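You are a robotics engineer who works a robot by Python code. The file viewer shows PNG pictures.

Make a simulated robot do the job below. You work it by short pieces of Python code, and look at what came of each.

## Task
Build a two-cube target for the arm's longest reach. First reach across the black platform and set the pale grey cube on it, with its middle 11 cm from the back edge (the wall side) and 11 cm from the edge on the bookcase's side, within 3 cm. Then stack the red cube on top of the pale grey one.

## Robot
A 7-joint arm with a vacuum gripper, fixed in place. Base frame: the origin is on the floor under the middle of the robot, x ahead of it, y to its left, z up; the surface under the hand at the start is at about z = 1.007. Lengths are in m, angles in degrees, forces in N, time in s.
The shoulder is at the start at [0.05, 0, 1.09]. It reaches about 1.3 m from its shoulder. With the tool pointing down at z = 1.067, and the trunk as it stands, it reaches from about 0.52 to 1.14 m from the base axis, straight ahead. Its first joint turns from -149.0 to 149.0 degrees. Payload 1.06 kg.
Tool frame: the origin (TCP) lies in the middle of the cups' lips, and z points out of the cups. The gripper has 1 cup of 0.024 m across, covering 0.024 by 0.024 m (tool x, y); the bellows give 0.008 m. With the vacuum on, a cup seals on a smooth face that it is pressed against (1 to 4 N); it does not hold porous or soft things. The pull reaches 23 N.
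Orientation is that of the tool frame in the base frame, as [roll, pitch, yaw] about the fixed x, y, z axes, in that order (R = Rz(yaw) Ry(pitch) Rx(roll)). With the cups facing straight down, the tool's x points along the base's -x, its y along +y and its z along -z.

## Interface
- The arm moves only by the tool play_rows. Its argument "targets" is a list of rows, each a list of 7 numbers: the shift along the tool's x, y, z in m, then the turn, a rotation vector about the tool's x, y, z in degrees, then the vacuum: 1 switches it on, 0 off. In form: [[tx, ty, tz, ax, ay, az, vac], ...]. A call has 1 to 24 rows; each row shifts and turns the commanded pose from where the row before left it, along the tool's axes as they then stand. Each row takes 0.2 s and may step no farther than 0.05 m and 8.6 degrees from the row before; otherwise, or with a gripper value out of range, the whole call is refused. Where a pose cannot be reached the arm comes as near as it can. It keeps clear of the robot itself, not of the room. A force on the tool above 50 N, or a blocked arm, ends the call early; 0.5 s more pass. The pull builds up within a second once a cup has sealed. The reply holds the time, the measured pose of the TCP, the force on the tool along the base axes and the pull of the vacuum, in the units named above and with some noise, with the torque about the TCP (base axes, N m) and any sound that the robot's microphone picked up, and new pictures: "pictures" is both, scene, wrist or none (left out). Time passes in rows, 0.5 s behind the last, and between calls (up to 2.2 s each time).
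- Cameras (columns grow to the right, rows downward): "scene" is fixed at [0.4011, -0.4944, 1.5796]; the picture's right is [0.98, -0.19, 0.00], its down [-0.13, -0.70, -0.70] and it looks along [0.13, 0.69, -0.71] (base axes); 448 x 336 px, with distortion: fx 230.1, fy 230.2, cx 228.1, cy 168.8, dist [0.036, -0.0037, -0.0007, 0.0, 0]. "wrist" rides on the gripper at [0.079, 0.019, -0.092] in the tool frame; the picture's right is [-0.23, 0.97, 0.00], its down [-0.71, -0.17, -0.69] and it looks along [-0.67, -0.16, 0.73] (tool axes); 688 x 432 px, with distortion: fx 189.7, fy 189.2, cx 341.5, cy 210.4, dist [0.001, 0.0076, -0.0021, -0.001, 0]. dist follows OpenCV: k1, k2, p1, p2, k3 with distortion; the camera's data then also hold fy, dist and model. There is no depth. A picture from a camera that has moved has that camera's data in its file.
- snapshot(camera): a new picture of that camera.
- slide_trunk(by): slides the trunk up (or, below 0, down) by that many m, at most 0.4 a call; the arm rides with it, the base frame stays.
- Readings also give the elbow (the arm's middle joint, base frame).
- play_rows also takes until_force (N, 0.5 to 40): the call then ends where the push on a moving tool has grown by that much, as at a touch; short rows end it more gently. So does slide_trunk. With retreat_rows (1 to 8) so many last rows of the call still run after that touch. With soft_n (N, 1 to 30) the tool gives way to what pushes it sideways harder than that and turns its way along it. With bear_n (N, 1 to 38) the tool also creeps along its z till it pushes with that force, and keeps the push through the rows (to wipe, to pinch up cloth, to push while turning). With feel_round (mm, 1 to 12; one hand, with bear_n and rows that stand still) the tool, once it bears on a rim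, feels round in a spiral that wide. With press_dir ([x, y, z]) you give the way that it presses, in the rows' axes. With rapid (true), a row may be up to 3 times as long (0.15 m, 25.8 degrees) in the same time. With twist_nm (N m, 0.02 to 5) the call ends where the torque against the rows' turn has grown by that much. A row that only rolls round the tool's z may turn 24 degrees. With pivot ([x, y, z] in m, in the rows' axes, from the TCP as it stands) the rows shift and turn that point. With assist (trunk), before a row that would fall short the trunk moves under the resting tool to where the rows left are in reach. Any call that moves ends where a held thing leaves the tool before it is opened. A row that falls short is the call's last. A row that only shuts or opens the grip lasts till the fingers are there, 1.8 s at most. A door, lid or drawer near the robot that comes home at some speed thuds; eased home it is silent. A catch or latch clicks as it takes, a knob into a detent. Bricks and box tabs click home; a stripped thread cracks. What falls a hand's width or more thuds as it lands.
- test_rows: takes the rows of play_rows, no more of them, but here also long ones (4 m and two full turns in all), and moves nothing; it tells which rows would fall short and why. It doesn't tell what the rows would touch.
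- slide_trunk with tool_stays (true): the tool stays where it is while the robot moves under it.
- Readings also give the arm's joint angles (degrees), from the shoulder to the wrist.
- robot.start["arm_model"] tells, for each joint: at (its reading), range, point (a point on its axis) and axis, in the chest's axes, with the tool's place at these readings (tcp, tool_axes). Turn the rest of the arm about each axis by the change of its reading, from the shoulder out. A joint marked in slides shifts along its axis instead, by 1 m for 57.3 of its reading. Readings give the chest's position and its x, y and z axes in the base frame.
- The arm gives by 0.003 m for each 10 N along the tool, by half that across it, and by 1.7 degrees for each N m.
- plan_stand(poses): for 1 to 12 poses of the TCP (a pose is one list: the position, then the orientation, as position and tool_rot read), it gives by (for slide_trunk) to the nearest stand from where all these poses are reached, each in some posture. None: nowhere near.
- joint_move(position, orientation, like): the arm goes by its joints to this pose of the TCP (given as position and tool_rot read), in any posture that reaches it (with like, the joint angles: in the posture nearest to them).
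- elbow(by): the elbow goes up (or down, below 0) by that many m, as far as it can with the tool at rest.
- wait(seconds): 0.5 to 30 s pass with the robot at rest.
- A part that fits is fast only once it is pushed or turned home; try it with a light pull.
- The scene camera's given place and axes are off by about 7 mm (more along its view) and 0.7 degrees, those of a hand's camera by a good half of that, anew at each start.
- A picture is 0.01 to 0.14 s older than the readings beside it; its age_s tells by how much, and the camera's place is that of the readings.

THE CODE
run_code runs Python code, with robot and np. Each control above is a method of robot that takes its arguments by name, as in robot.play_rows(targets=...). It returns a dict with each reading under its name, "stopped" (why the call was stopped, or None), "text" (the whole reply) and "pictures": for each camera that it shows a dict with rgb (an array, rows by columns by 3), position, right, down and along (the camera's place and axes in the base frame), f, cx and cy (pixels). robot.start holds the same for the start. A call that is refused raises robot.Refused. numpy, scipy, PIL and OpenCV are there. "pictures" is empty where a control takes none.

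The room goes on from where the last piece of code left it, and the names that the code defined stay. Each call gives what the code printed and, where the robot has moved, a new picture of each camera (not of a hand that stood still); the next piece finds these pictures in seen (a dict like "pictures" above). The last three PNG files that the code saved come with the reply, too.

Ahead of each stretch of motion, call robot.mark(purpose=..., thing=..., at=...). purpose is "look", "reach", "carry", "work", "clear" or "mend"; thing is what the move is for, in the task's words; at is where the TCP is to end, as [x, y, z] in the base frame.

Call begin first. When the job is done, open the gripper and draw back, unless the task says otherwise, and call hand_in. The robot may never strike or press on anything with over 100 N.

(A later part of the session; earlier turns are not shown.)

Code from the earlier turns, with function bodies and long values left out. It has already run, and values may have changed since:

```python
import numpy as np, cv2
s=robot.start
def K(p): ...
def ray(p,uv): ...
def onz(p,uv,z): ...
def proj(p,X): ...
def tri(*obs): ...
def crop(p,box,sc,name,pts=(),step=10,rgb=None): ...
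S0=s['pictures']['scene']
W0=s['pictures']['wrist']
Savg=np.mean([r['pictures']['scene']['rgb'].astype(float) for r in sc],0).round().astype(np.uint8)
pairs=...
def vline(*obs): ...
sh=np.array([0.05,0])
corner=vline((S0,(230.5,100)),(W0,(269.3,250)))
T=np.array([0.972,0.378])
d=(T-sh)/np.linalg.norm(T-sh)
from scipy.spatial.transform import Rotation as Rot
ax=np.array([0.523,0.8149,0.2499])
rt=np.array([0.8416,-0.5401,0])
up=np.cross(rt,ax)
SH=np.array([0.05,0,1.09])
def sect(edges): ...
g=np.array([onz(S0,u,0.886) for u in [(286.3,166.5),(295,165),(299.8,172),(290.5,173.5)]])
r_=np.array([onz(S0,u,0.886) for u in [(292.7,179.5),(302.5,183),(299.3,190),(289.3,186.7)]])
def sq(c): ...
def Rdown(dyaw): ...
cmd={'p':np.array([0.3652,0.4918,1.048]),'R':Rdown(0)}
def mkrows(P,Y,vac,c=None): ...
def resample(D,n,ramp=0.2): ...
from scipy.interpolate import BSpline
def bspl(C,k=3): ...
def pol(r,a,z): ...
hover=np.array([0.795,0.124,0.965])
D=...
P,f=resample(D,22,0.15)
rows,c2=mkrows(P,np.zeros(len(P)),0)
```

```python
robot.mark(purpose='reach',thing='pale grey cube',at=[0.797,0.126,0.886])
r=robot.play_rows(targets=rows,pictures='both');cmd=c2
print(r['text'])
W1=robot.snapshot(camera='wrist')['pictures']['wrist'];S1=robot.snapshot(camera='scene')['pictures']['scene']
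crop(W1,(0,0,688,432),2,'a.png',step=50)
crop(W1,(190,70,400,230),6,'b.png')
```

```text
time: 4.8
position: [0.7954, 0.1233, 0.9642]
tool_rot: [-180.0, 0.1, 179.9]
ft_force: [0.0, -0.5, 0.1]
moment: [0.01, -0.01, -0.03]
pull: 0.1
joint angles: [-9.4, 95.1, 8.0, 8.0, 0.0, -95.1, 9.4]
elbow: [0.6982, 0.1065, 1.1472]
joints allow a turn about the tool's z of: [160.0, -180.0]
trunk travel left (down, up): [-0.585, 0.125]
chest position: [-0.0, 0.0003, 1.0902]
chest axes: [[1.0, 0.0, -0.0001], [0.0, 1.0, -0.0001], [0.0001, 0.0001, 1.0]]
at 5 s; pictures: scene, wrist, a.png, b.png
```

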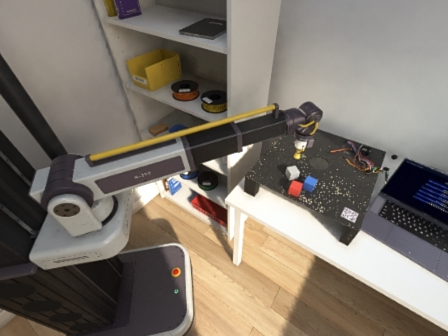

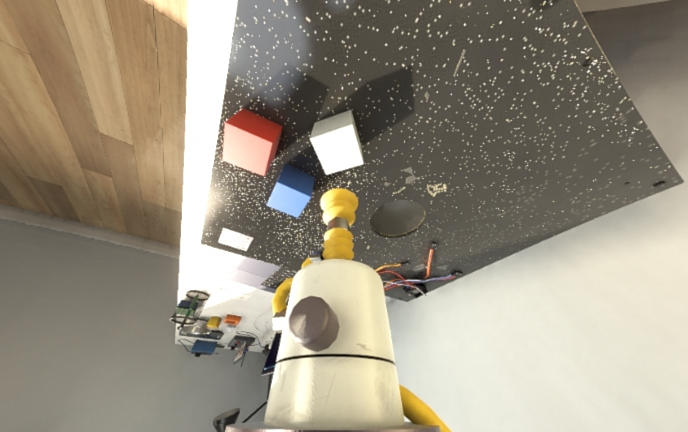

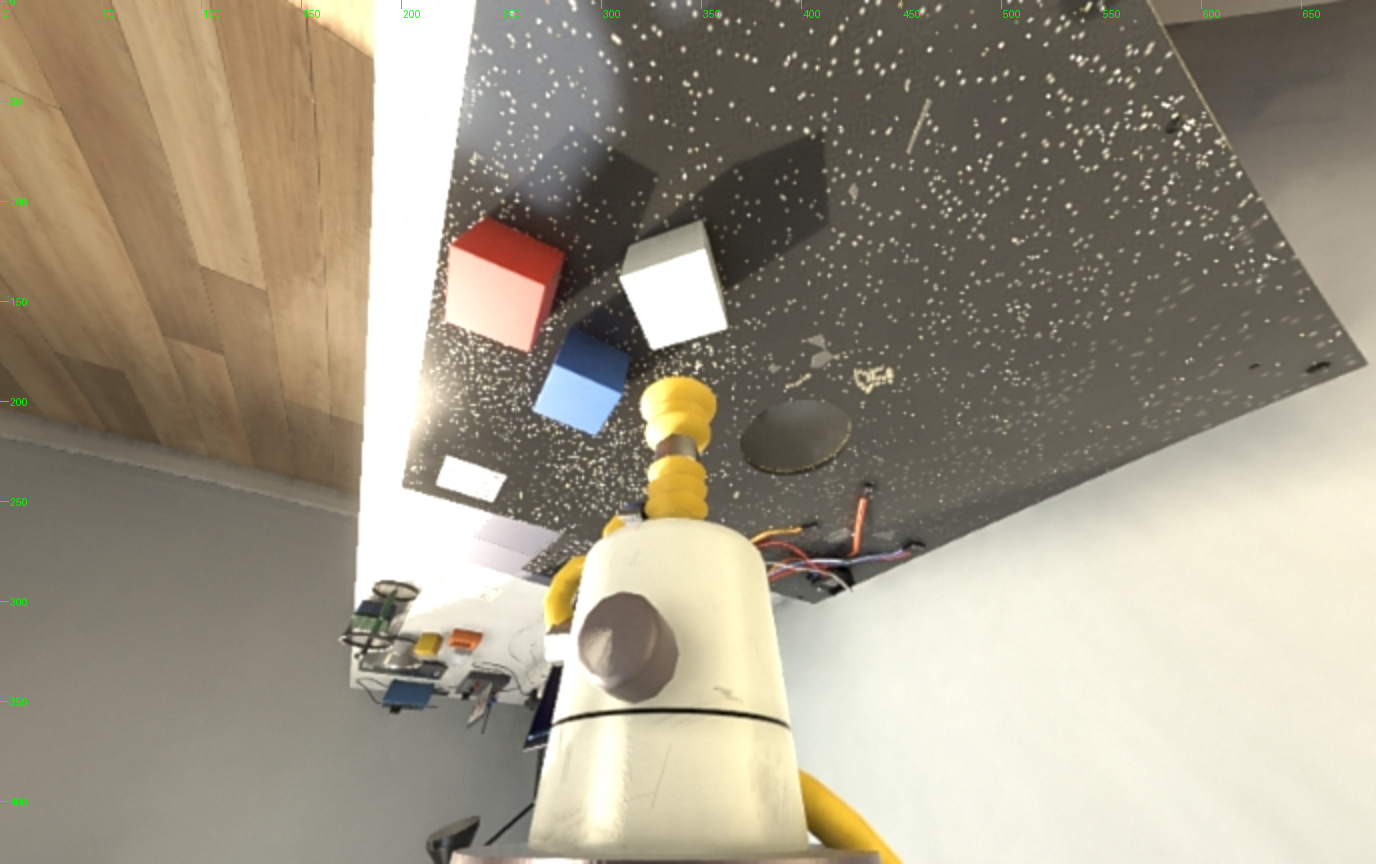

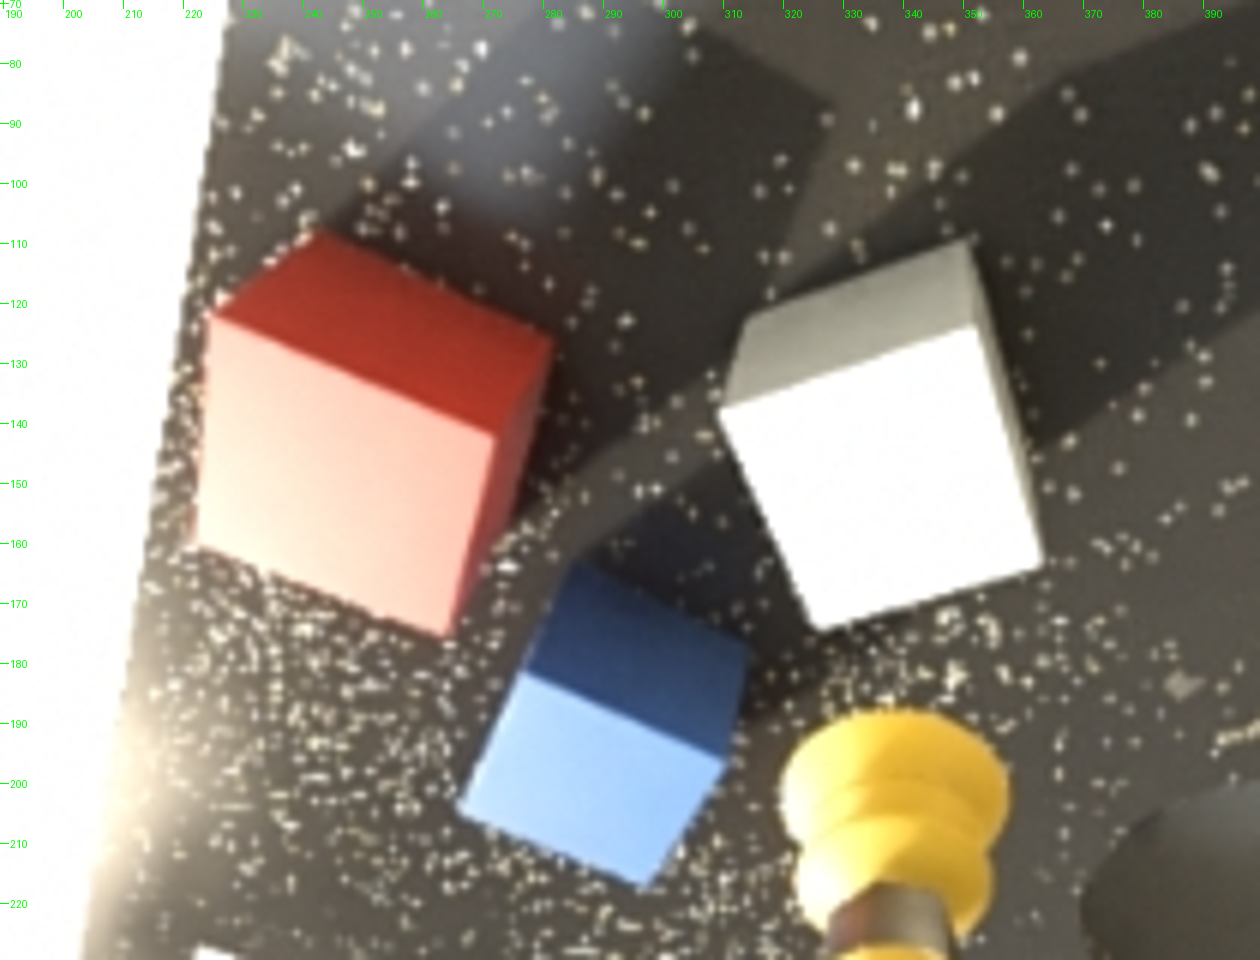

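```python
from scipy.optimize import least_squares
r1=r
def adj(p,e):
    R=np.array([p['right'],p['down'],p['along']]).T
    R2=R@Rot.from_rotvec(e[3:]).as_matrix()
    q=dict(p);q['position']=np.array(p['position'])+R@e[:3];q['right'],q['down'],q['along']=R2.T
    return q
def cube(c,yaw,a,zp,idx):
    Rz=Rot.from_euler('z',yaw).as_matrix()
    return np.array([np.array([c[0],c[1],zp])+Rz@np.array([i*a/2,j*a/2,k*a]) for i,j,k in idx])
def plat(x):
    bl=np.r_[x[20:22],x[12]];th=x[22];u=np.array([np.cos(th),np.sin(th),0]);v=np.array([-u[1],u[0],0])
    return {'BL':bl,'FL':bl-x[23]*u,'BR':bl-x[24]*v,'FR':bl-x[23]*u-x[24]*v},u,v
def res(x):
    Sa=adj(S0,x[:6]);A0=adj(W0,x[6:12]);A1=adj(W1,x[6:12]);zp=x[12];a=x[13]
    o=[x[:3]/np.array([.004,.004,.007]),x[3:6]/0.008,x[6:9]/np.array([.0025,.0025,.004]),x[9:12]/0.005]
    G=lambda idx:cube(x[14:16],x[16],a,zp,idx);Rd=lambda idx:cube(x[17:19],x[19],a,zp,idx)
    def add(p,X,uv,sg): o.append(((proj(p,X)-np.array(uv))/sg).ravel())
    add(A1,G([(-1,-1,1),(-1,1,1),(1,1,1),(1,-1,1),(-1,-1,0),(-1,1,0)]),[(309.5,137.8),(351.8,123.7),(363,163.3),(325.7,174.6),(313.7,122),(350.7,109.3)],.5)
    add(A1,Rd([(-1,-1,1),(-1,1,1),(1,1,1),(1,-1,1),(-1,-1,0),(-1,1,0)]),[(224.3,122),(271.7,142.2),(263.7,175.5),(221.7,159.5),(242,107.3),(281.6,126)],.5)
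    add(Sa,G([(-1,1,1),(1,1,1),(1,-1,1),(-1,-1,1),(-1,-1,0),(-1,1,0)]),[(286.3,166.5),(295,165),(299.8,172),(290.5,173.5),(288.7,180),(284.6,173)],.5)
    add(Sa,Rd([(-1,1,1),(1,1,1),(1,-1,1),(-1,-1,1),(-1,-1,0),(1,-1,0)]),[(292.7,179.5),(302.5,183),(299.3,190),(289.3,186.7),(287.3,193),(297.2,196.7)],.5)
    add(A0,Rd([(-1,-1,1),(-1,1,1),(1,1,1),(1,-1,1)]),[(223,287.3),(236.3,289.3),(235.3,295),(222.3,293)],.7)
    Pc,u,v=plat(x)
    add(Sa,[Pc[k] for k in('FL','BL','BR','FR')],[(244.5,176),(293,120.3),(385.5,151.5),(358.5,230.5)],.7)
    add(A0,[Pc['FL'],Pc['FR']],[(235.5,240),(212,302)],.7)
    add(A1,[Pc['BL'],Pc['FR'],Pc['BR']],[(683.3,181.3),(200.5,243.2),(406.5,301.3)],.8)
    add(A1,r1['position'],[(338.8,201.5)],1.)
    add(Sa,s['position'],[(180.8,100.7)],.8)
    add(Sa,x[25:28],[(176,272)],.7);add(A0,x[25:28],[(205.5,38)],.7)
    return np.concatenate(o)
x0=np.r_[np.zeros(12),0.844,0.04,0.797,0.126,0.04,0.776,0.04,-0.68,0.97,0.53,0.785,0.52,0.47,0.206,0.055,0.254]
fit=least_squares(res,x0,x_scale=0.01);x=fit.x
sd=np.sqrt(np.diag(np.linalg.inv(fit.jac.T@fit.jac)))
print(x,sd,fit.fun.round(1),sep='\n')
Pc,u,v=plat(x);print(Pc,np.degrees(x[[16,19,22]]))
T=Pc['BL']-0.11*u-0.11*v;print('target',T)
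Sa=adj(S0,x[:6]);A0=adj(W0,x[6:12]);A1=adj(W1,x[6:12])
corner=vline((Sa,(230.5,100)),(A0,(269.3,250)));d=(T[:2]-sh)/np.linalg.norm(T[:2]-sh)
print(corner,'lateral',d[0]*(corner-sh)[1]-d[1]*(corner-sh)[0])
crop(W1,(440,0,688,260),4,'a.png',pts=proj(A1,[T,Pc['BL']]),step=20)
crop(S1,(170,80,400,250),5,'b.png',pts=proj(Sa,[T,r1['position']]+list(Pc.values())))
```

```text
[ 0.0025  0.0008 -0.0087 -0.0031 -0.0043 -0.0045  0.0014  0.0011 -0.0018
 -0.0053 -0.0028 -0.0004  0.8489  0.04    0.7969  0.1207  0.078   0.7767
  0.0364 -0.6974  0.9629  0.5259  0.7828  0.5151  0.472   0.2041  0.0478
  0.2469]
[0.0032 0.0033 0.0041 0.0034 0.0031 0.0033 0.0007 0.0007 0.0028 0.0024
 0.0019 0.0021 0.0027 0.0003 0.002  0.0008 0.0074 0.0019 0.0011 0.0072
 0.0031 0.003  0.0027 0.0036 0.0029 0.0031 0.0037 0.0077]
[ 0.6  0.2 -1.2 -0.4 -0.5 -0.6  0.6  0.4 -0.5 -1.1 -0.6 -0.1 -0.5  0.2
  0.5 -0.2  0.2  0.3 -0.2 -1.   0.6  0.5 -0.4  0.1 -0.6 -1.1  0.3 -0.1
 -0.1 -0.1  0.   0.7 -0.   0.4  0.5  0.2  0.2  0.9 -0.   0.5 -0.8 -0.6
  0.1 -0.   0.1 -0.1  0.3  0.8  0.1  0.5  0.   0.8  0.4  0.4  0.4 -0.7
  0.7 -0.6  0.2 -0.3 -0.4 -0.2  1.   0.6  0.5 -0.6 -0.5 -1.1 -0.5 -1.5
 -1.  -0.3 -0.4 -0.6  0.1  0.2 -0.2  0.7 -0.2  0.6 -0.2 -0.  -0.2  0.
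  0.2  0.2  0.1  0.3 -0.4 -0.  -0.6  0.   0.1  0.2]
{'BL': array([0.9629, 0.5259, 0.8489]), 'FL': array([0.5977, 0.1626, 0.8489]), 'BR': array([1.2958, 0.1912, 0.8489]), 'FR': array([ 0.9305, -0.1721,  0.8489])} [  4.4674 -39.9555  44.8485]
target [0.9625 0.3703 0.8489]
[0.561  0.2985] lateral 0.08447789971598871
at 5 s; pictures: a.png, b.png
```

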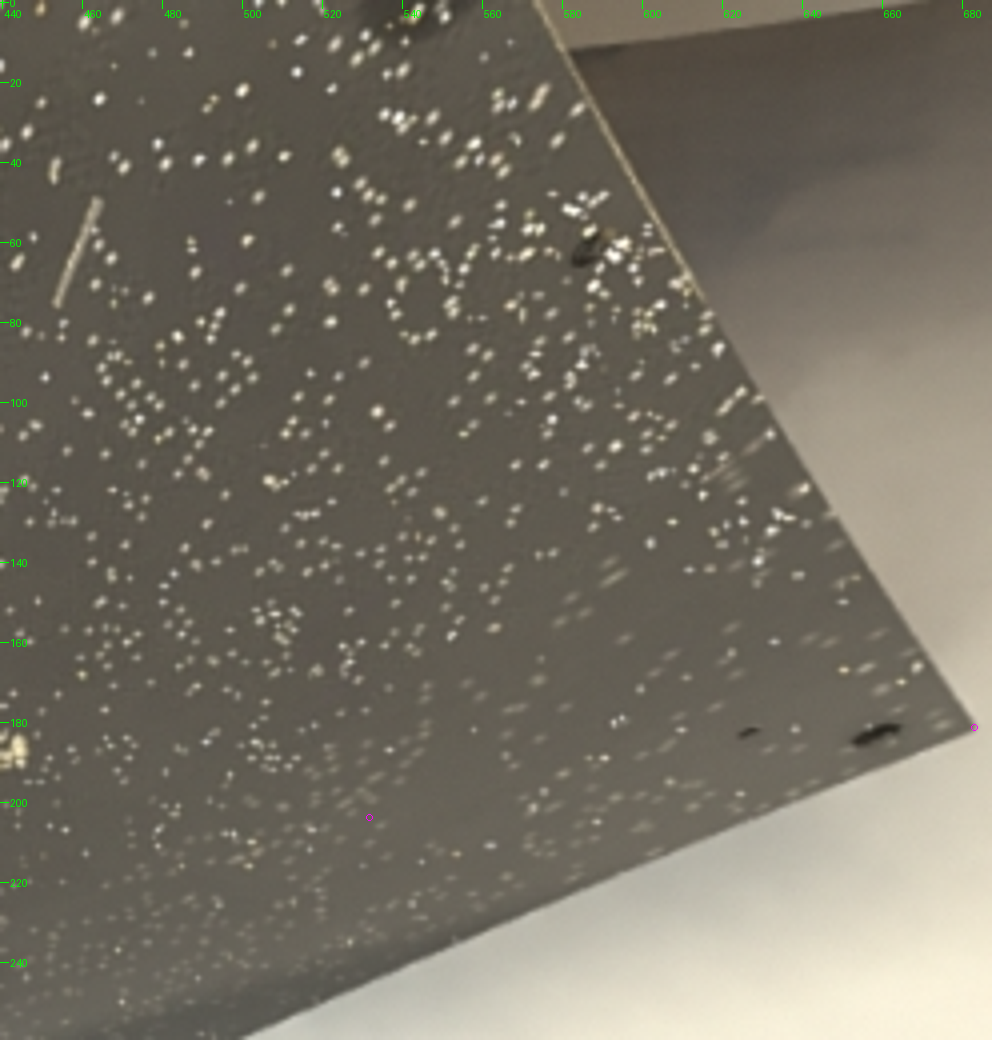

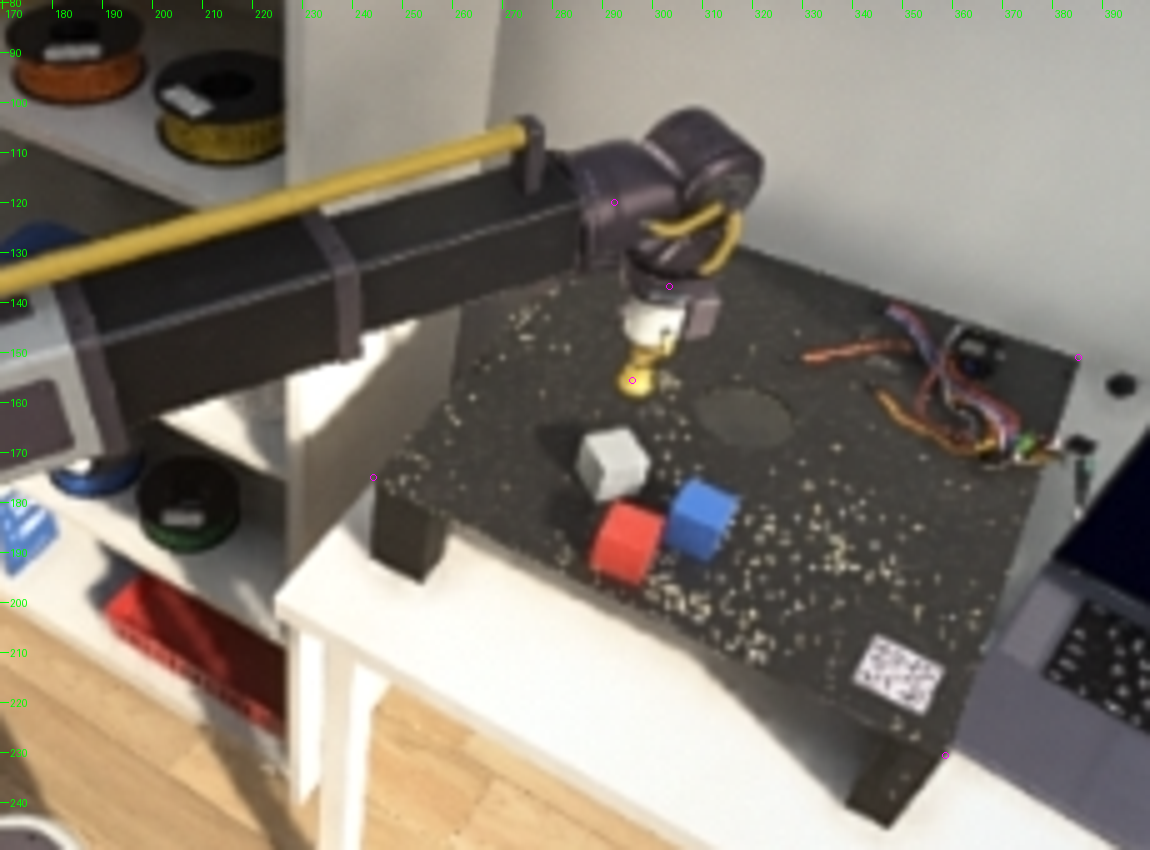

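```python
cmd['p']=np.array(r1['position'])
gx,gy=x[14:16]
robot.mark(purpose='reach',thing='pale grey cube',at=[float(gx),float(gy),0.887])
P=[[0.7962,0.122,0.948],[gx,gy,0.922],[gx,gy,0.905],[gx,gy,0.899]]
rows,c2=mkrows(P,[0]*4,0)
r=robot.play_rows(targets=rows);cmd=c2;print(r['position'],r['ft_force'],r['stopped'])
if r['stopped'] is None:
    P=[[gx,gy,z] for z in np.arange(0.895,0.876,-0.004)]
    rows,c2=mkrows(P,[0]*len(P),1)
    r=robot.play_rows(targets=rows,until_force=2.5);print(r['text'])
rg=r
W2=robot.snapshot(camera='wrist')['pictures']['wrist']
crop(W2,(260,120,420,280),6,'b.png')
```

```text
[0.7966, 0.1239, 0.8988] [0.1, 0.5, -0.4] None
time: 7.3
position: [0.7971, 0.1217, 0.8908]
tool_rot: [-180.0, 0.1, 179.9]
ft_force: [0.2, 0.3, 0.1]
moment: [-0.02, 0.0, -0.02]
pull: 22.5
joint angles: [-9.3, 89.6, 7.9, 7.9, 0.0, -89.6, 9.2]
elbow: [0.6956, 0.106, 1.0851]
joints allow a turn about the tool's z of: [160.0, -180.0]
trunk travel left (down, up): [-0.585, 0.125]
chest position: [-0.0001, 0.0002, 1.0901]
chest axes: [[1.0, 0.0, 0.0], [0.0, 1.0, 0.0], [0.0, 0.0, 1.0]]
stopped in row 4: the force on the tool changed by as much as was asked; the commanded pose now lies on the row's line, as far along as the tool got
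at 7 s; pictures: scene, wrist, b.png
```

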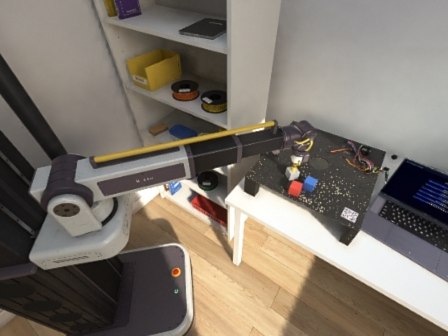

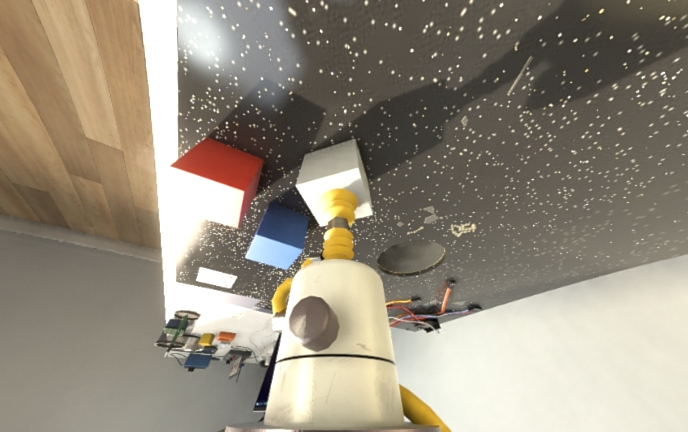

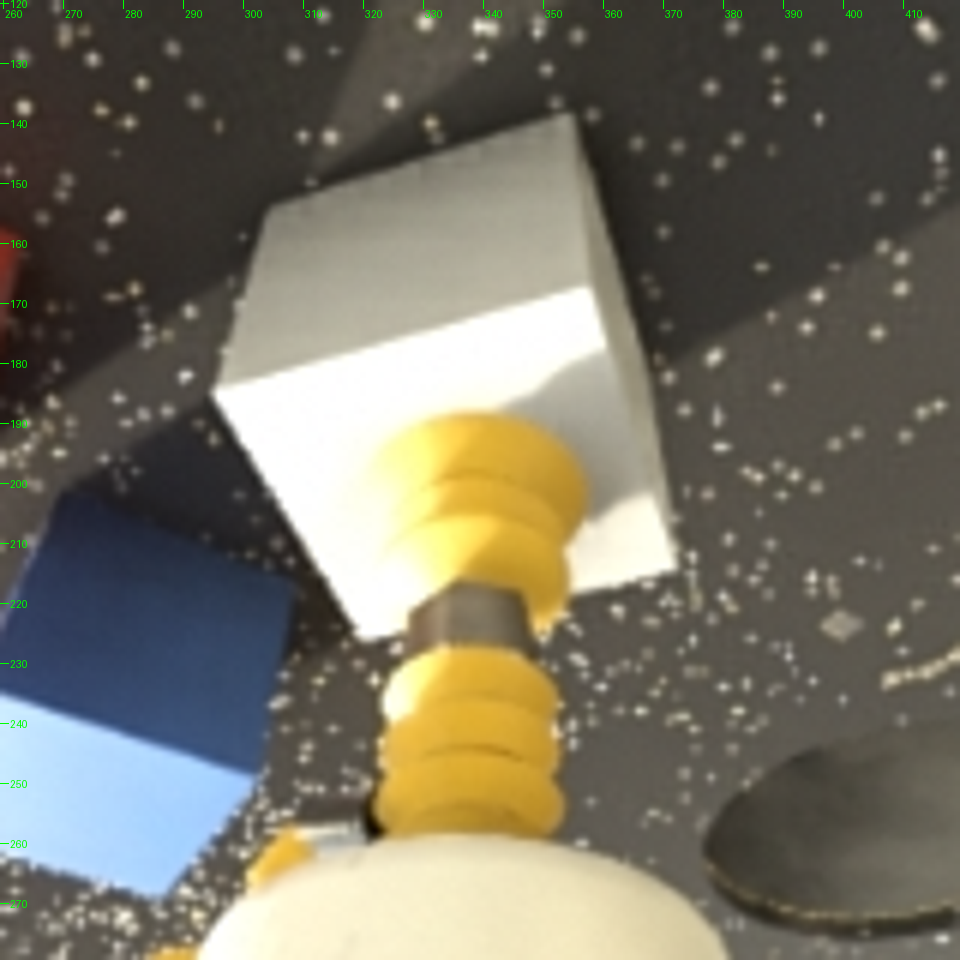

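```python
cmd['p']=np.array([gx,gy+0.0005,rg['position'][2]])
ztop=rg['position'][2]
robot.mark(purpose='carry',thing='pale grey cube',at=[float(T[0]),float(T[1]),ztop])
p0=cmd['p'];p1=np.array([T[0],T[1],ztop+0.014])
def arc(p0,p1,h):
    d=np.r_[(p1-p0)[:2],0]
    a=np.r_[p0[:2],h];b=np.r_[p1[:2],h]
    return bspl([p0,(p0+a)/2,a+0.02*d,a+0.3*d,b-0.3*d,b-0.02*d,(p1+b)/2,p1])
def sm(f,a,b):
    t=np.clip((f-a)/(b-a),0,1);return t*t*(3-2*t)
P,f=resample(arc(p0,p1,0.96),18,0.25)
yawg=40.4
rows,c2=mkrows(P,yawg*sm(f,0.15,0.9),1)
print(np.abs(np.array(rows)).max(0));t=robot.test_rows(targets=rows)['text'];print(t)
if 'every row' in t:
    r=robot.play_rows(targets=rows);cmd=c2;print(r['text'])
r3=r
W3=robot.snapshot(camera='wrist')['pictures']['wrist'];A3=adj(W3,x[6:12])
crop(W3,(0,0,688,432),2,'a.png',step=50,pts=proj(A3,[T,Pc['BL'],Pc['BL']-.1*u,Pc['BL']-.2*u,Pc['BL']-.05*v,Pc['BL']-.3*v]))
```

```text
[0.0263 0.0232 0.0209 0.     0.     5.9157 1.    ]
every row is in reach
time: 11.2
position: [0.9624, 0.3712, 0.9047]
tool_rot: [-179.8, 0.2, -139.6]
ft_force: [-0.3, -1.0, 0.8]
moment: [0.0, 0.01, 0.01]
pull: 22.8
joint angles: [-22.1, 90.5, 14.4, 14.4, 0.0, -90.2, -18.2]
elbow: [0.8706, 0.336, 1.0971]
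joints allow a turn about the tool's z of: [190.0, -150.0]
trunk travel left (down, up): [-0.585, 0.125]
chest position: [-0.0, 0.0003, 1.0902]
chest axes: [[1.0, 0.0, -0.0001], [0.0, 1.0, -0.0001], [0.0001, 0.0001, 1.0]]
at 11 s; pictures: scene, wrist, a.png
```

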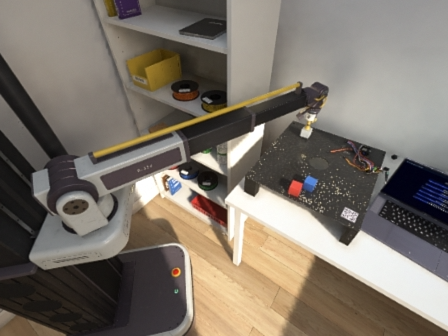

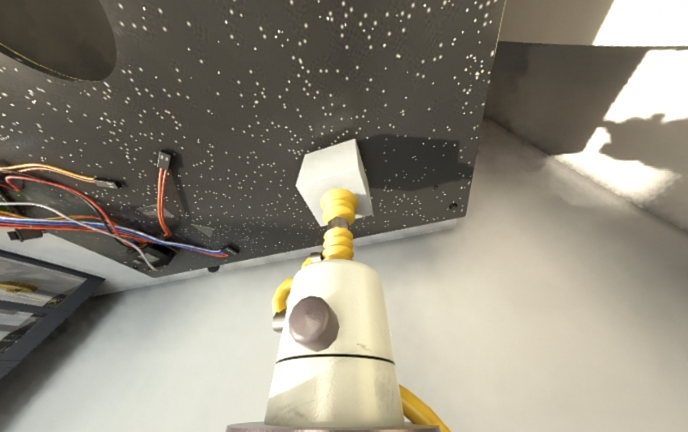

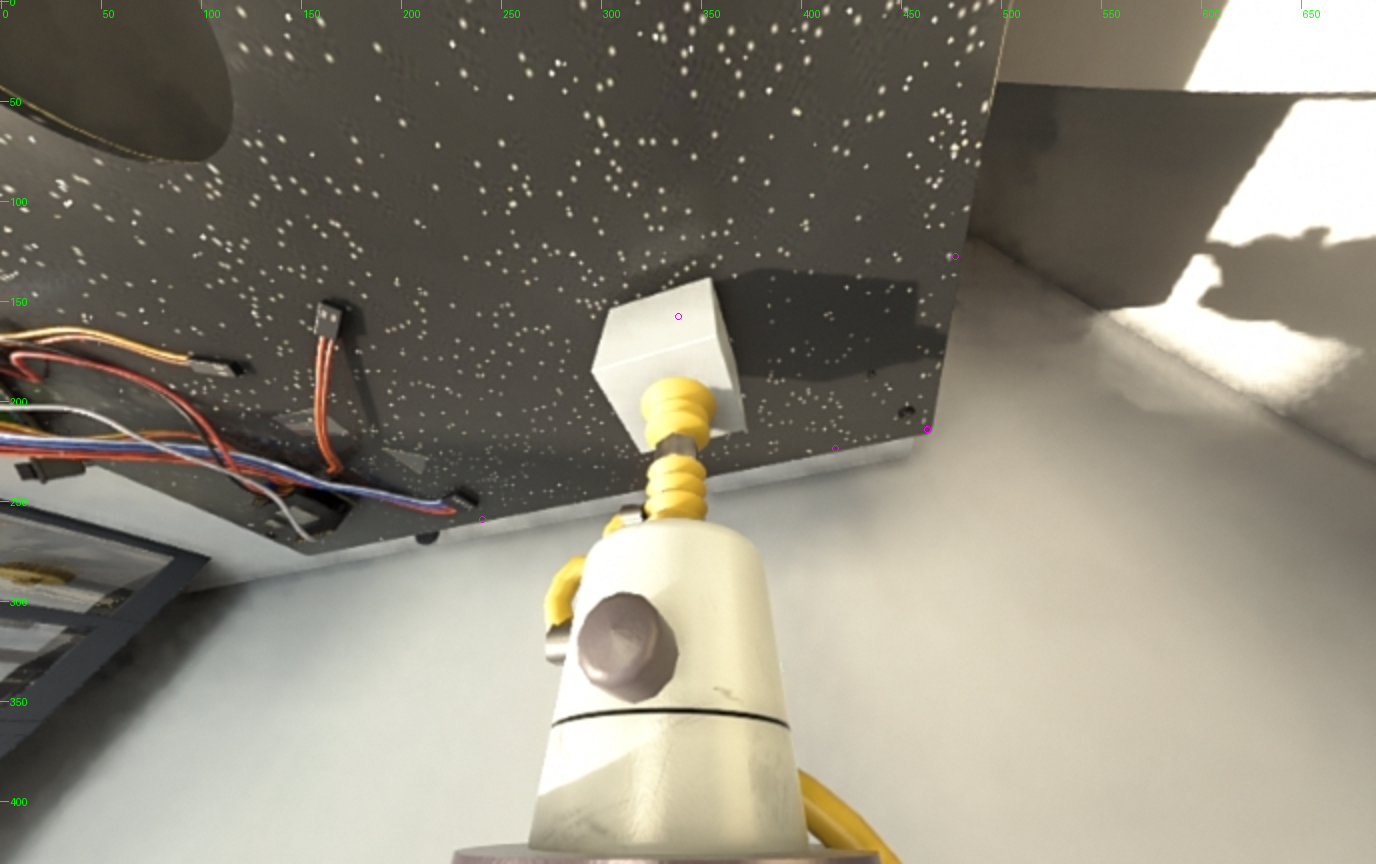

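```python
def fitcube(A,idx,uv,g0,a=0.04,zfix=None):
    def rr(y):
        o=(proj(A,cube(y[:2],y[2],a,y[3],idx))-np.array(uv)).ravel()
        return o if zfix is None else np.r_[o,(y[3]-zfix)/0.0003]
    ft=least_squares(rr,g0,x_scale=0.01);return ft.x,np.abs(ft.fun).max()
I6=[(-1,-1,1),(-1,1,1),(1,1,1),(1,-1,1),(-1,-1,0),(-1,1,0)]
uvg=[(294.8,185),(357.5,167.2),(372.2,214),(319.7,226.2),(304,154.2),(355,138.2)]
A2=adj(W2,x[6:12])
print('at pick',fitcube(A2,I6,uvg,[gx,gy,0.08,0.85]),rg['position'])
gh,e=fitcube(A3,I6,uvg,[T[0],T[1],0.78,0.865]);print('held',gh,e,np.degrees(gh[2]))
for z in (0.848,0.850,0.852):
    bl=onz(A3,(466,215.5),z);print(z,bl,'back',(bl[:2]-gh[:2])@u[:2],'side',(bl[:2]-gh[:2])@v[:2],[(onz(A3,q,z)[:2]-gh[:2])@v[:2] for q in [(505,0),(483,118)]])
crop(W3,(400,150,520,250),8,'a.png',pts=[(466,215.5)])
```

```text
at pick (array([0.7959, 0.1208, 0.0781, 0.8509]), np.float64(0.5885964396749159)) [0.7971, 0.1217, 0.8908]
held [0.964  0.3697 0.7801 0.8648] 0.5849118169032295 44.695004601933825
0.848 [0.9632 0.5315 0.848 ] back 0.11354248520679916 side 0.1152940327007368 [np.float64(0.11420835094221472), np.float64(0.1148157896694275)]
0.85 [0.9622 0.529  0.85  ] back 0.11103374042534984 side 0.11416410186177958 [np.float64(0.11309270922381469), np.float64(0.11369215319092746)]
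0.852 [0.9613 0.5264 0.852 ] back 0.10852499564390061 side 0.11303417102282226 [np.float64(0.11197706750541464), np.float64(0.11256851671242751)]
at 11 s; pictures: a.png
```

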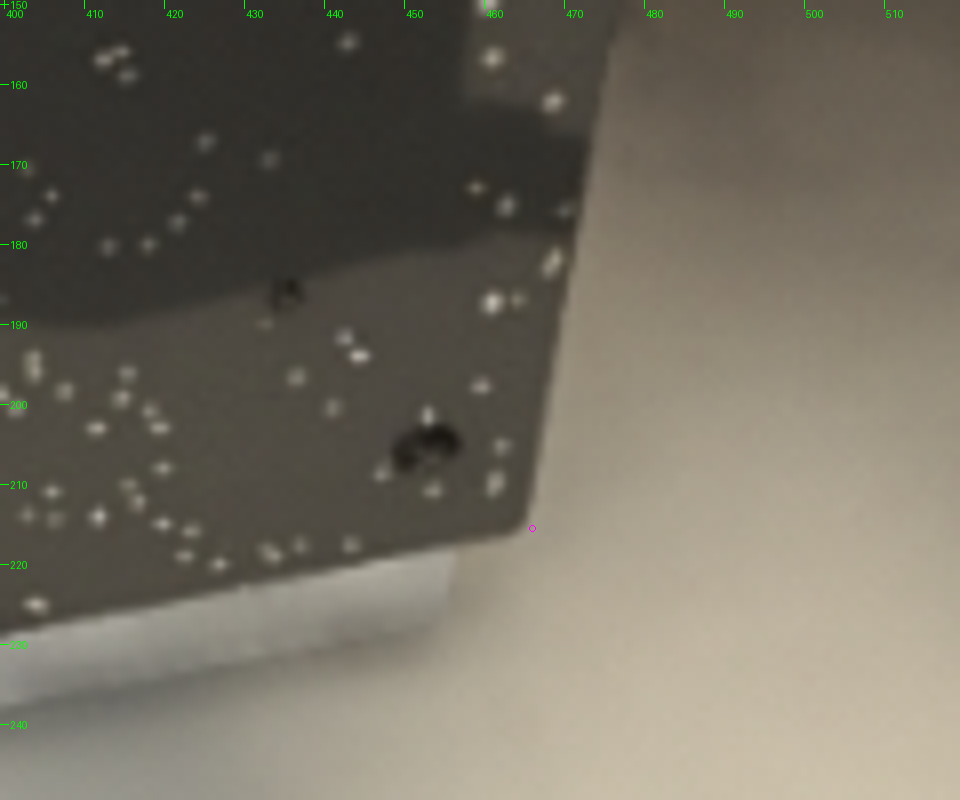

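```python
tx,ty=(T+0.002*v)[:2]
robot.mark(purpose='carry',thing='pale grey cube',at=[float(tx),float(ty),ztop])
P=[[tx,ty,z] for z in (0.900,0.895,0.891,0.888,0.885,0.882)]
rows,c2=mkrows(P,[yawg]*len(P),1)
r=robot.play_rows(targets=rows,until_force=2.5);print(r['text'])
rp=r
if r['stopped'] and abs(r['position'][2]-ztop)<0.005:
    cmd['p']=np.array([tx,ty,r['position'][2]])
    robot.mark(purpose='clear',thing='pale grey cube',at=[float(tx),float(ty),ztop])
    r=robot.play_rows(targets=[[0,0,0,0,0,0,0]]);print(r['text'])
```

```text
time: 12.8
position: [0.9603, 0.3721, 0.8918]
tool_rot: [-179.8, 0.2, -139.6]
ft_force: [0.0, 1.0, 0.4]
moment: [-0.01, 0.0, 0.0]
pull: 22.2
joint angles: [-22.2, 89.7, 14.4, 14.4, 0.0, -89.4, -18.0]
elbow: [0.8646, 0.3349, 1.0836]
joints allow a turn about the tool's z of: [190.0, -150.0]
trunk travel left (down, up): [-0.585, 0.125]
chest position: [-0.0001, 0.0003, 1.0902]
chest axes: [[1.0, 0.0, 0.0], [0.0, 1.0, -0.0001], [0.0, 0.0001, 1.0]]
stopped in row 5: the force on the tool changed by as much as was asked; the commanded pose now lies on the row's line, as far along as the tool got
time: 13.5
position: [0.9603, 0.3723, 0.8918]
tool_rot: [-179.8, 0.2, -139.6]
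ft_force: [-0.4, 0.1, 0.4]
mean force: [0.35, -0.3, 0.07]
moment: [0.02, -0.03, 0.02]
pull: 0.1
joint angles: [-22.2, 89.7, 14.4, 14.4, 0.0, -89.5, -18.0]
elbow: [0.8646, 0.3349, 1.0836]
joints allow a turn about the tool's z of: [190.0, -150.0]
trunk travel left (down, up): [-0.585, 0.125]
chest position: [-0.0001, 0.0003, 1.0902]
chest axes: [[1.0, 0.0, 0.0], [0.0, 1.0, -0.0001], [0.0, 0.0001, 1.0]]
at 14 s; pictures: scene, wrist
```

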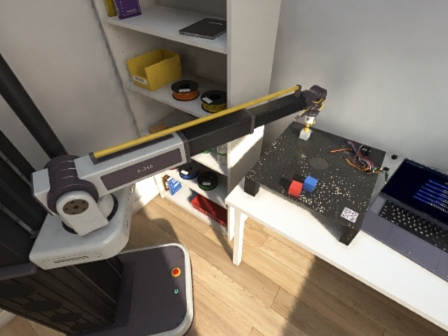

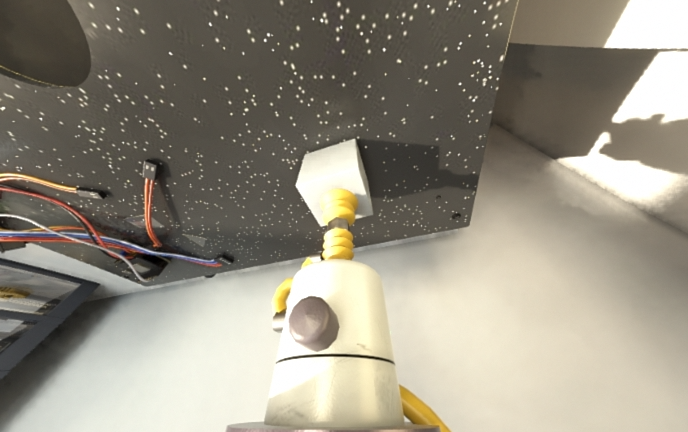

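```python
W4=seen['wrist'];A4=adj(W4,x[6:12]);rrel=r
rd,e=fitcube(A1,I6,[(224.3,122),(271.7,142.2),(263.7,175.5),(221.7,159.5),(242,107.3),(281.6,126)],[0.776,0.036,-0.7,0.85],zfix=0.851);print(rd,e)
rx,ry=rd[0]+0.0005,rd[1]
robot.mark(purpose='reach',thing='red cube',at=[float(rx),float(ry),0.891])
P,f=resample(arc(cmd['p'],np.array([rx,ry,0.904]),0.945),19,0.25)
rows,c2=mkrows(P,[yawg]*len(P),0)
print(np.abs(np.array(rows)).max(0));t=robot.test_rows(targets=rows)['text'];print(t)
if 'every row' in t:
    r=robot.play_rows(targets=rows);cmd=c2;print(r['text'])
r5=r
W5=robot.snapshot(camera='wrist')['pictures']['wrist'];A5=adj(W5,x[6:12])
crop(W5,(260,100,420,260),6,'b.png',pts=proj(A5,cube(rd[:2],rd[2]+np.pi/2,0.04,0.851,I6)))
print(proj(A5,cube(rd[:2],rd[2]+np.pi/2,0.04,0.851,I6)))
```

```text
[ 0.7762  0.0375 -0.6977  0.8509] 0.6874421270716198
[0.0287 0.0108 0.0157 0.     0.     0.     0.    ]
every row is in reach
time: 17.7
position: [0.7771, 0.0389, 0.9043]
tool_rot: [-179.8, 0.2, -139.6]
ft_force: [-0.1, 0.4, 0.1]
moment: [0.0, -0.03, -0.04]
pull: 0.1
joint angles: [-2.9, 90.5, 7.1, 7.1, 0.0, -90.3, -37.3]
elbow: [0.6763, 0.0323, 1.0966]
joints allow a turn about the tool's z of: [210.0, -130.0]
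trunk travel left (down, up): [-0.585, 0.125]
chest position: [-0.0, 0.0003, 1.0902]
chest axes: [[1.0, 0.0, -0.0001], [0.0, 1.0, -0.0001], [0.0001, 0.0001, 1.0]]
[[299.9954 176.6336]
 [356.5216 154.5229]
 [375.3274 200.4381]
 [326.9348 215.4969]
 [307.8063 149.1363]
 [353.6102 129.3166]]
at 18 s; pictures: scene, wrist, b.png
```

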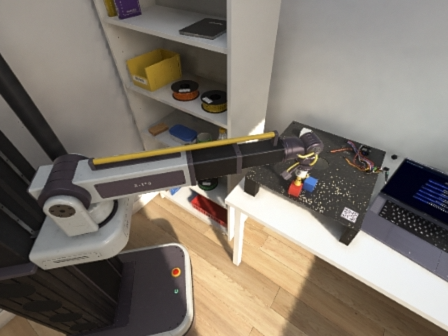

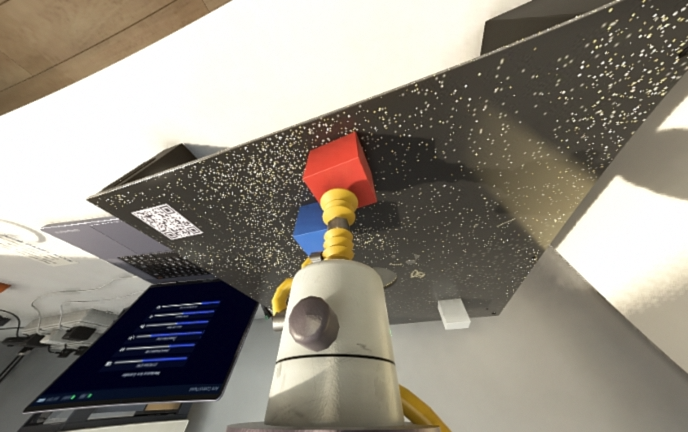

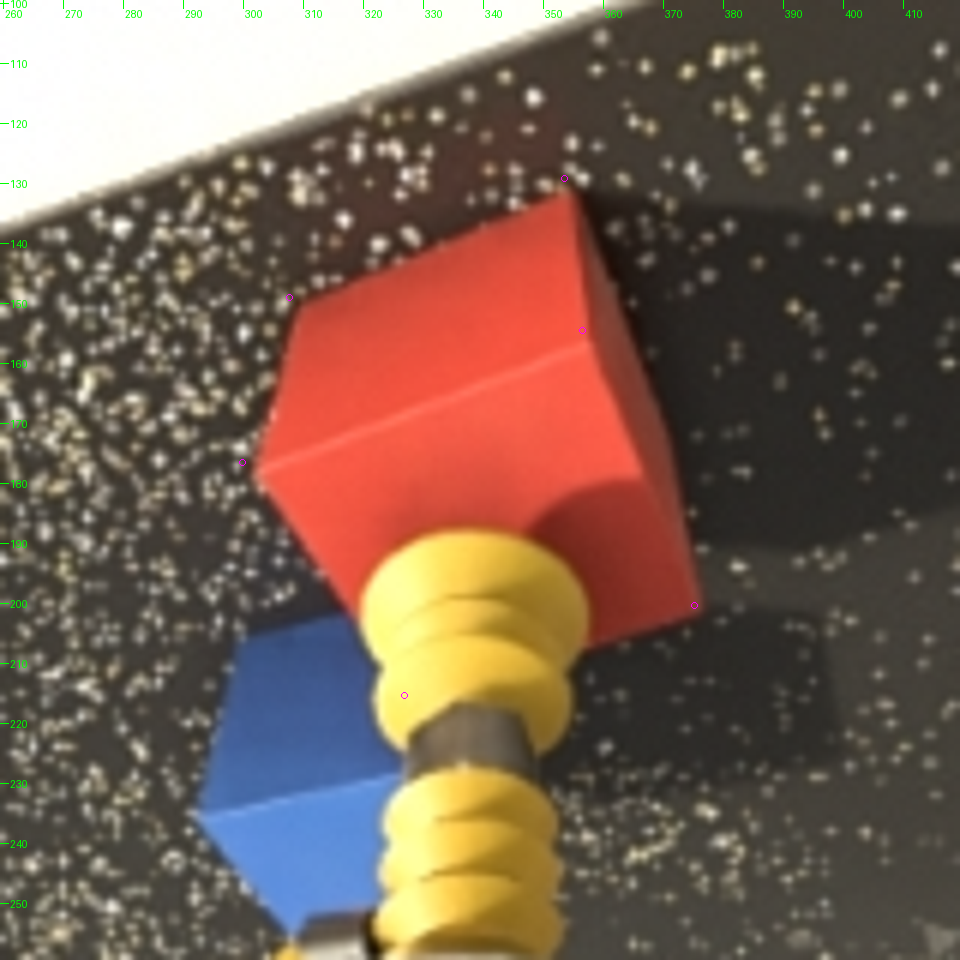

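```python
robot.mark(purpose='reach',thing='red cube',at=[float(rx),float(ry),0.891])
P=[[rx,ry,z] for z in (0.899,0.894,0.890,0.886,0.882,0.879)]
rows,c2=mkrows(P,[yawg]*len(P),1)
r=robot.play_rows(targets=rows,until_force=2.5);print(r['text'])
r6=r
W6=robot.snapshot(camera='wrist')['pictures']['wrist'];A6=adj(W6,x[6:12])
crop(W6,(260,120,420,280),6,'b.png')
crop(W4,(260,120,420,280),6,'a.png',pts=uvg)
```

```text
time: 19.1
position: [0.7776, 0.0386, 0.8923]
tool_rot: [-179.8, 0.2, -139.6]
ft_force: [-0.1, 0.5, -0.6]
moment: [-0.01, 0.01, 0.0]
pull: 22.6
joint angles: [-3.0, 89.6, 7.1, 7.1, 0.0, -89.4, -37.3]
elbow: [0.6788, 0.0331, 1.0873]
joints allow a turn about the tool's z of: [210.0, -130.0]
trunk travel left (down, up): [-0.585, 0.125]
chest position: [-0.0001, 0.0003, 1.0901]
chest axes: [[1.0, 0.0, 0.0], [0.0, 1.0, -0.0001], [0.0, 0.0001, 1.0]]
stopped in row 4: the force on the tool changed by as much as was asked; the commanded pose now lies on the row's line, as far along as the tool got
at 19 s; pictures: scene, wrist, b.png, a.png
```

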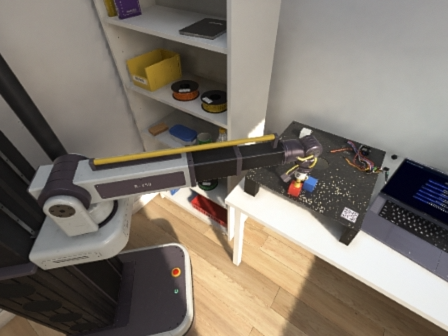

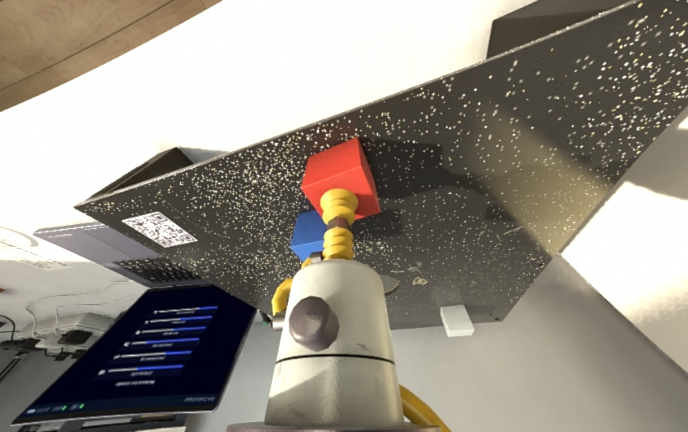

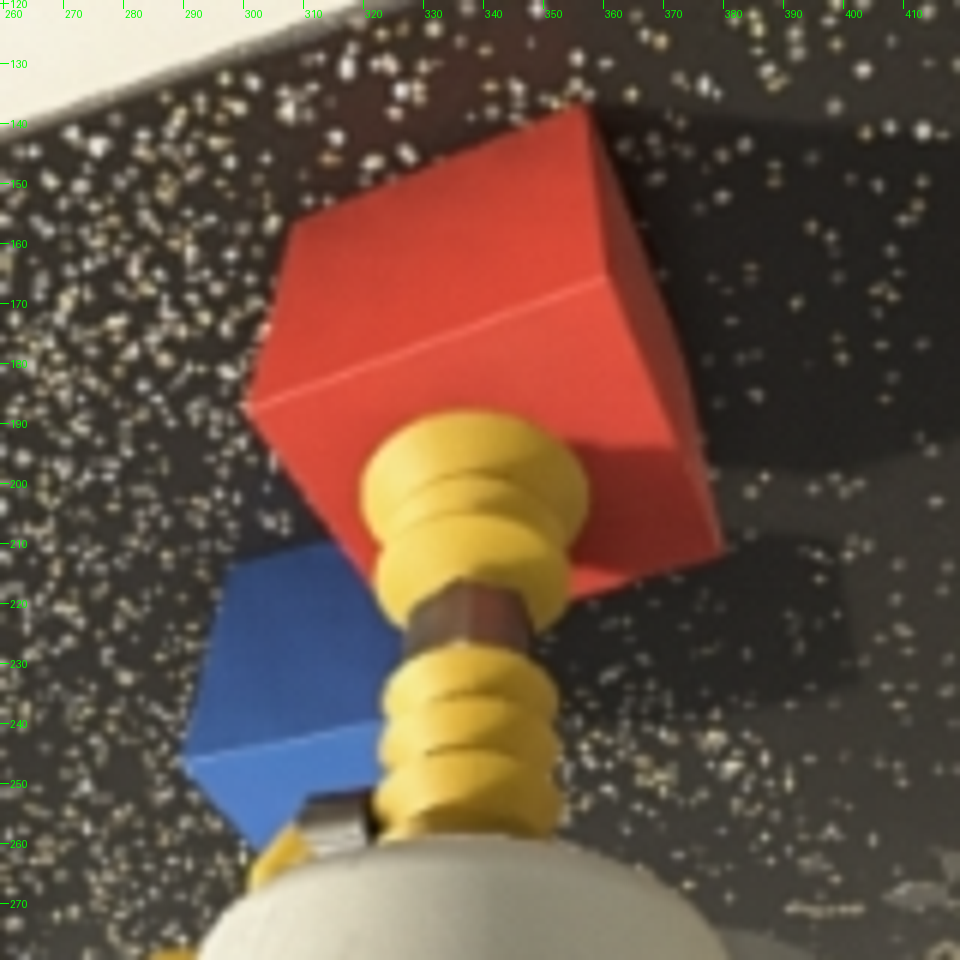

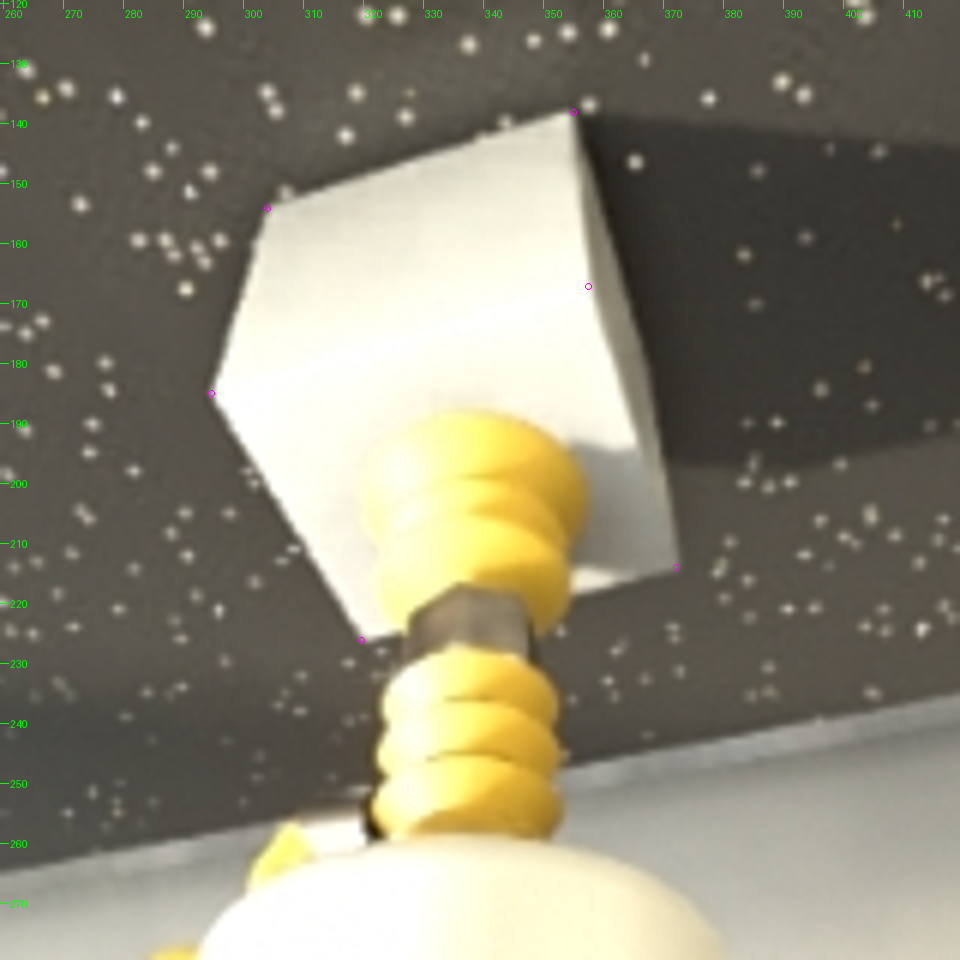

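```python
I5=[(-1,-1,1),(-1,1,1),(1,1,1),(-1,-1,0),(-1,1,0)]
uvr=[(300,187.5),(360.6,165.2),(380.2,211.5),(308,156.5),(357.3,136.3)]
rh,e=fitcube(A6,I5,uvr,[rx,ry,0.87,0.851]);print(rh,e)
gp,e=fitcube(A4,I6,uvg,[tx,ty,0.78,0.851]);print(gp,e)
dy=gp[2]-rh[2];off=Rot.from_euler('z',dy).apply(np.r_[rh[:2]-np.array(r6['position'][:2]),0])[:2]
sx,sy=gp[:2]-off;yawr=yawg+np.degrees(dy);print(sx,sy,yawr)
cmd['p']=np.array([rx,ry,r6['position'][2]])
zst=0.932
robot.mark(purpose='carry',thing='red cube',at=[float(sx),float(sy),zst])
P,f=resample(arc(cmd['p'],np.array([sx,sy,zst+0.016]),0.98),21,0.25)
rows,c2=mkrows(P,yawg+(yawr-yawg)*sm(f,0.15,0.85),1)
print(P[:7]);print(np.abs(np.array(rows)).max(0));t=robot.test_rows(targets=rows)['text'];print(t)
if 'every row' in t:
    r=robot.play_rows(targets=rows);cmd=c2;print(r['text'])
r7=r
W7=robot.snapshot(camera='wrist')['pictures']['wrist'];A7=adj(W7,x[6:12])
pp=proj(A7,cube(gp[:2],gp[2],0.04,gp[3],I6));print(pp)
crop(W7,(270,90,410,240),7,'b.png',pts=list(pp)+uvr)
print(fitcube(A7,I5,uvr,[sx,sy,0.78,0.905]))
```

```text
[0.7772 0.0399 0.8745 0.8514] 0.3838274636802339
[0.9632 0.3706 0.7829 0.8512] 0.5057132934846891
0.9634273696494114 0.36922158800691496 35.15084888156483
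[[0.7767 0.0375 0.8968]
 [0.7768 0.0376 0.9051]
 [0.7771 0.0382 0.9189]
 [0.7783 0.0403 0.9381]
 [0.7831 0.0489 0.9606]
 [0.7953 0.0705 0.9746]
 [0.8093 0.0955 0.9788]]
[0.0271 0.0123 0.0225 0.     0.     0.7069 1.    ]
every row is in reach
time: 23.5
position: [0.9645, 0.3696, 0.9503]
tool_rot: [179.9, 0.0, -144.8]
ft_force: [0.2, -0.7, 0.4]
moment: [0.03, 0.01, 0.04]
pull: 23.0
joint angles: [-22.0, 93.1, 14.5, 14.5, 0.0, -93.0, -13.2]
elbow: [0.8687, 0.3318, 1.1406]
joints allow a turn about the tool's z of: [180.0, -160.0]
trunk travel left (down, up): [-0.585, 0.125]
chest position: [-0.0001, 0.0003, 1.0902]
chest axes: [[1.0, 0.0, 0.0], [0.0, 1.0, -0.0001], [0.0, 0.0001, 1.0]]
[[311.1177 147.0652]
 [355.6707 127.8457]
 [370.8709 168.8422]
 [331.5472 182.9835]
 [315.8355 129.0201]
 [353.4566 111.7765]]
(array([0.9626, 0.3703, 0.7847, 0.9088]), np.float64(0.4287501856495055))
at 24 s; pictures: scene, wrist, b.png
```

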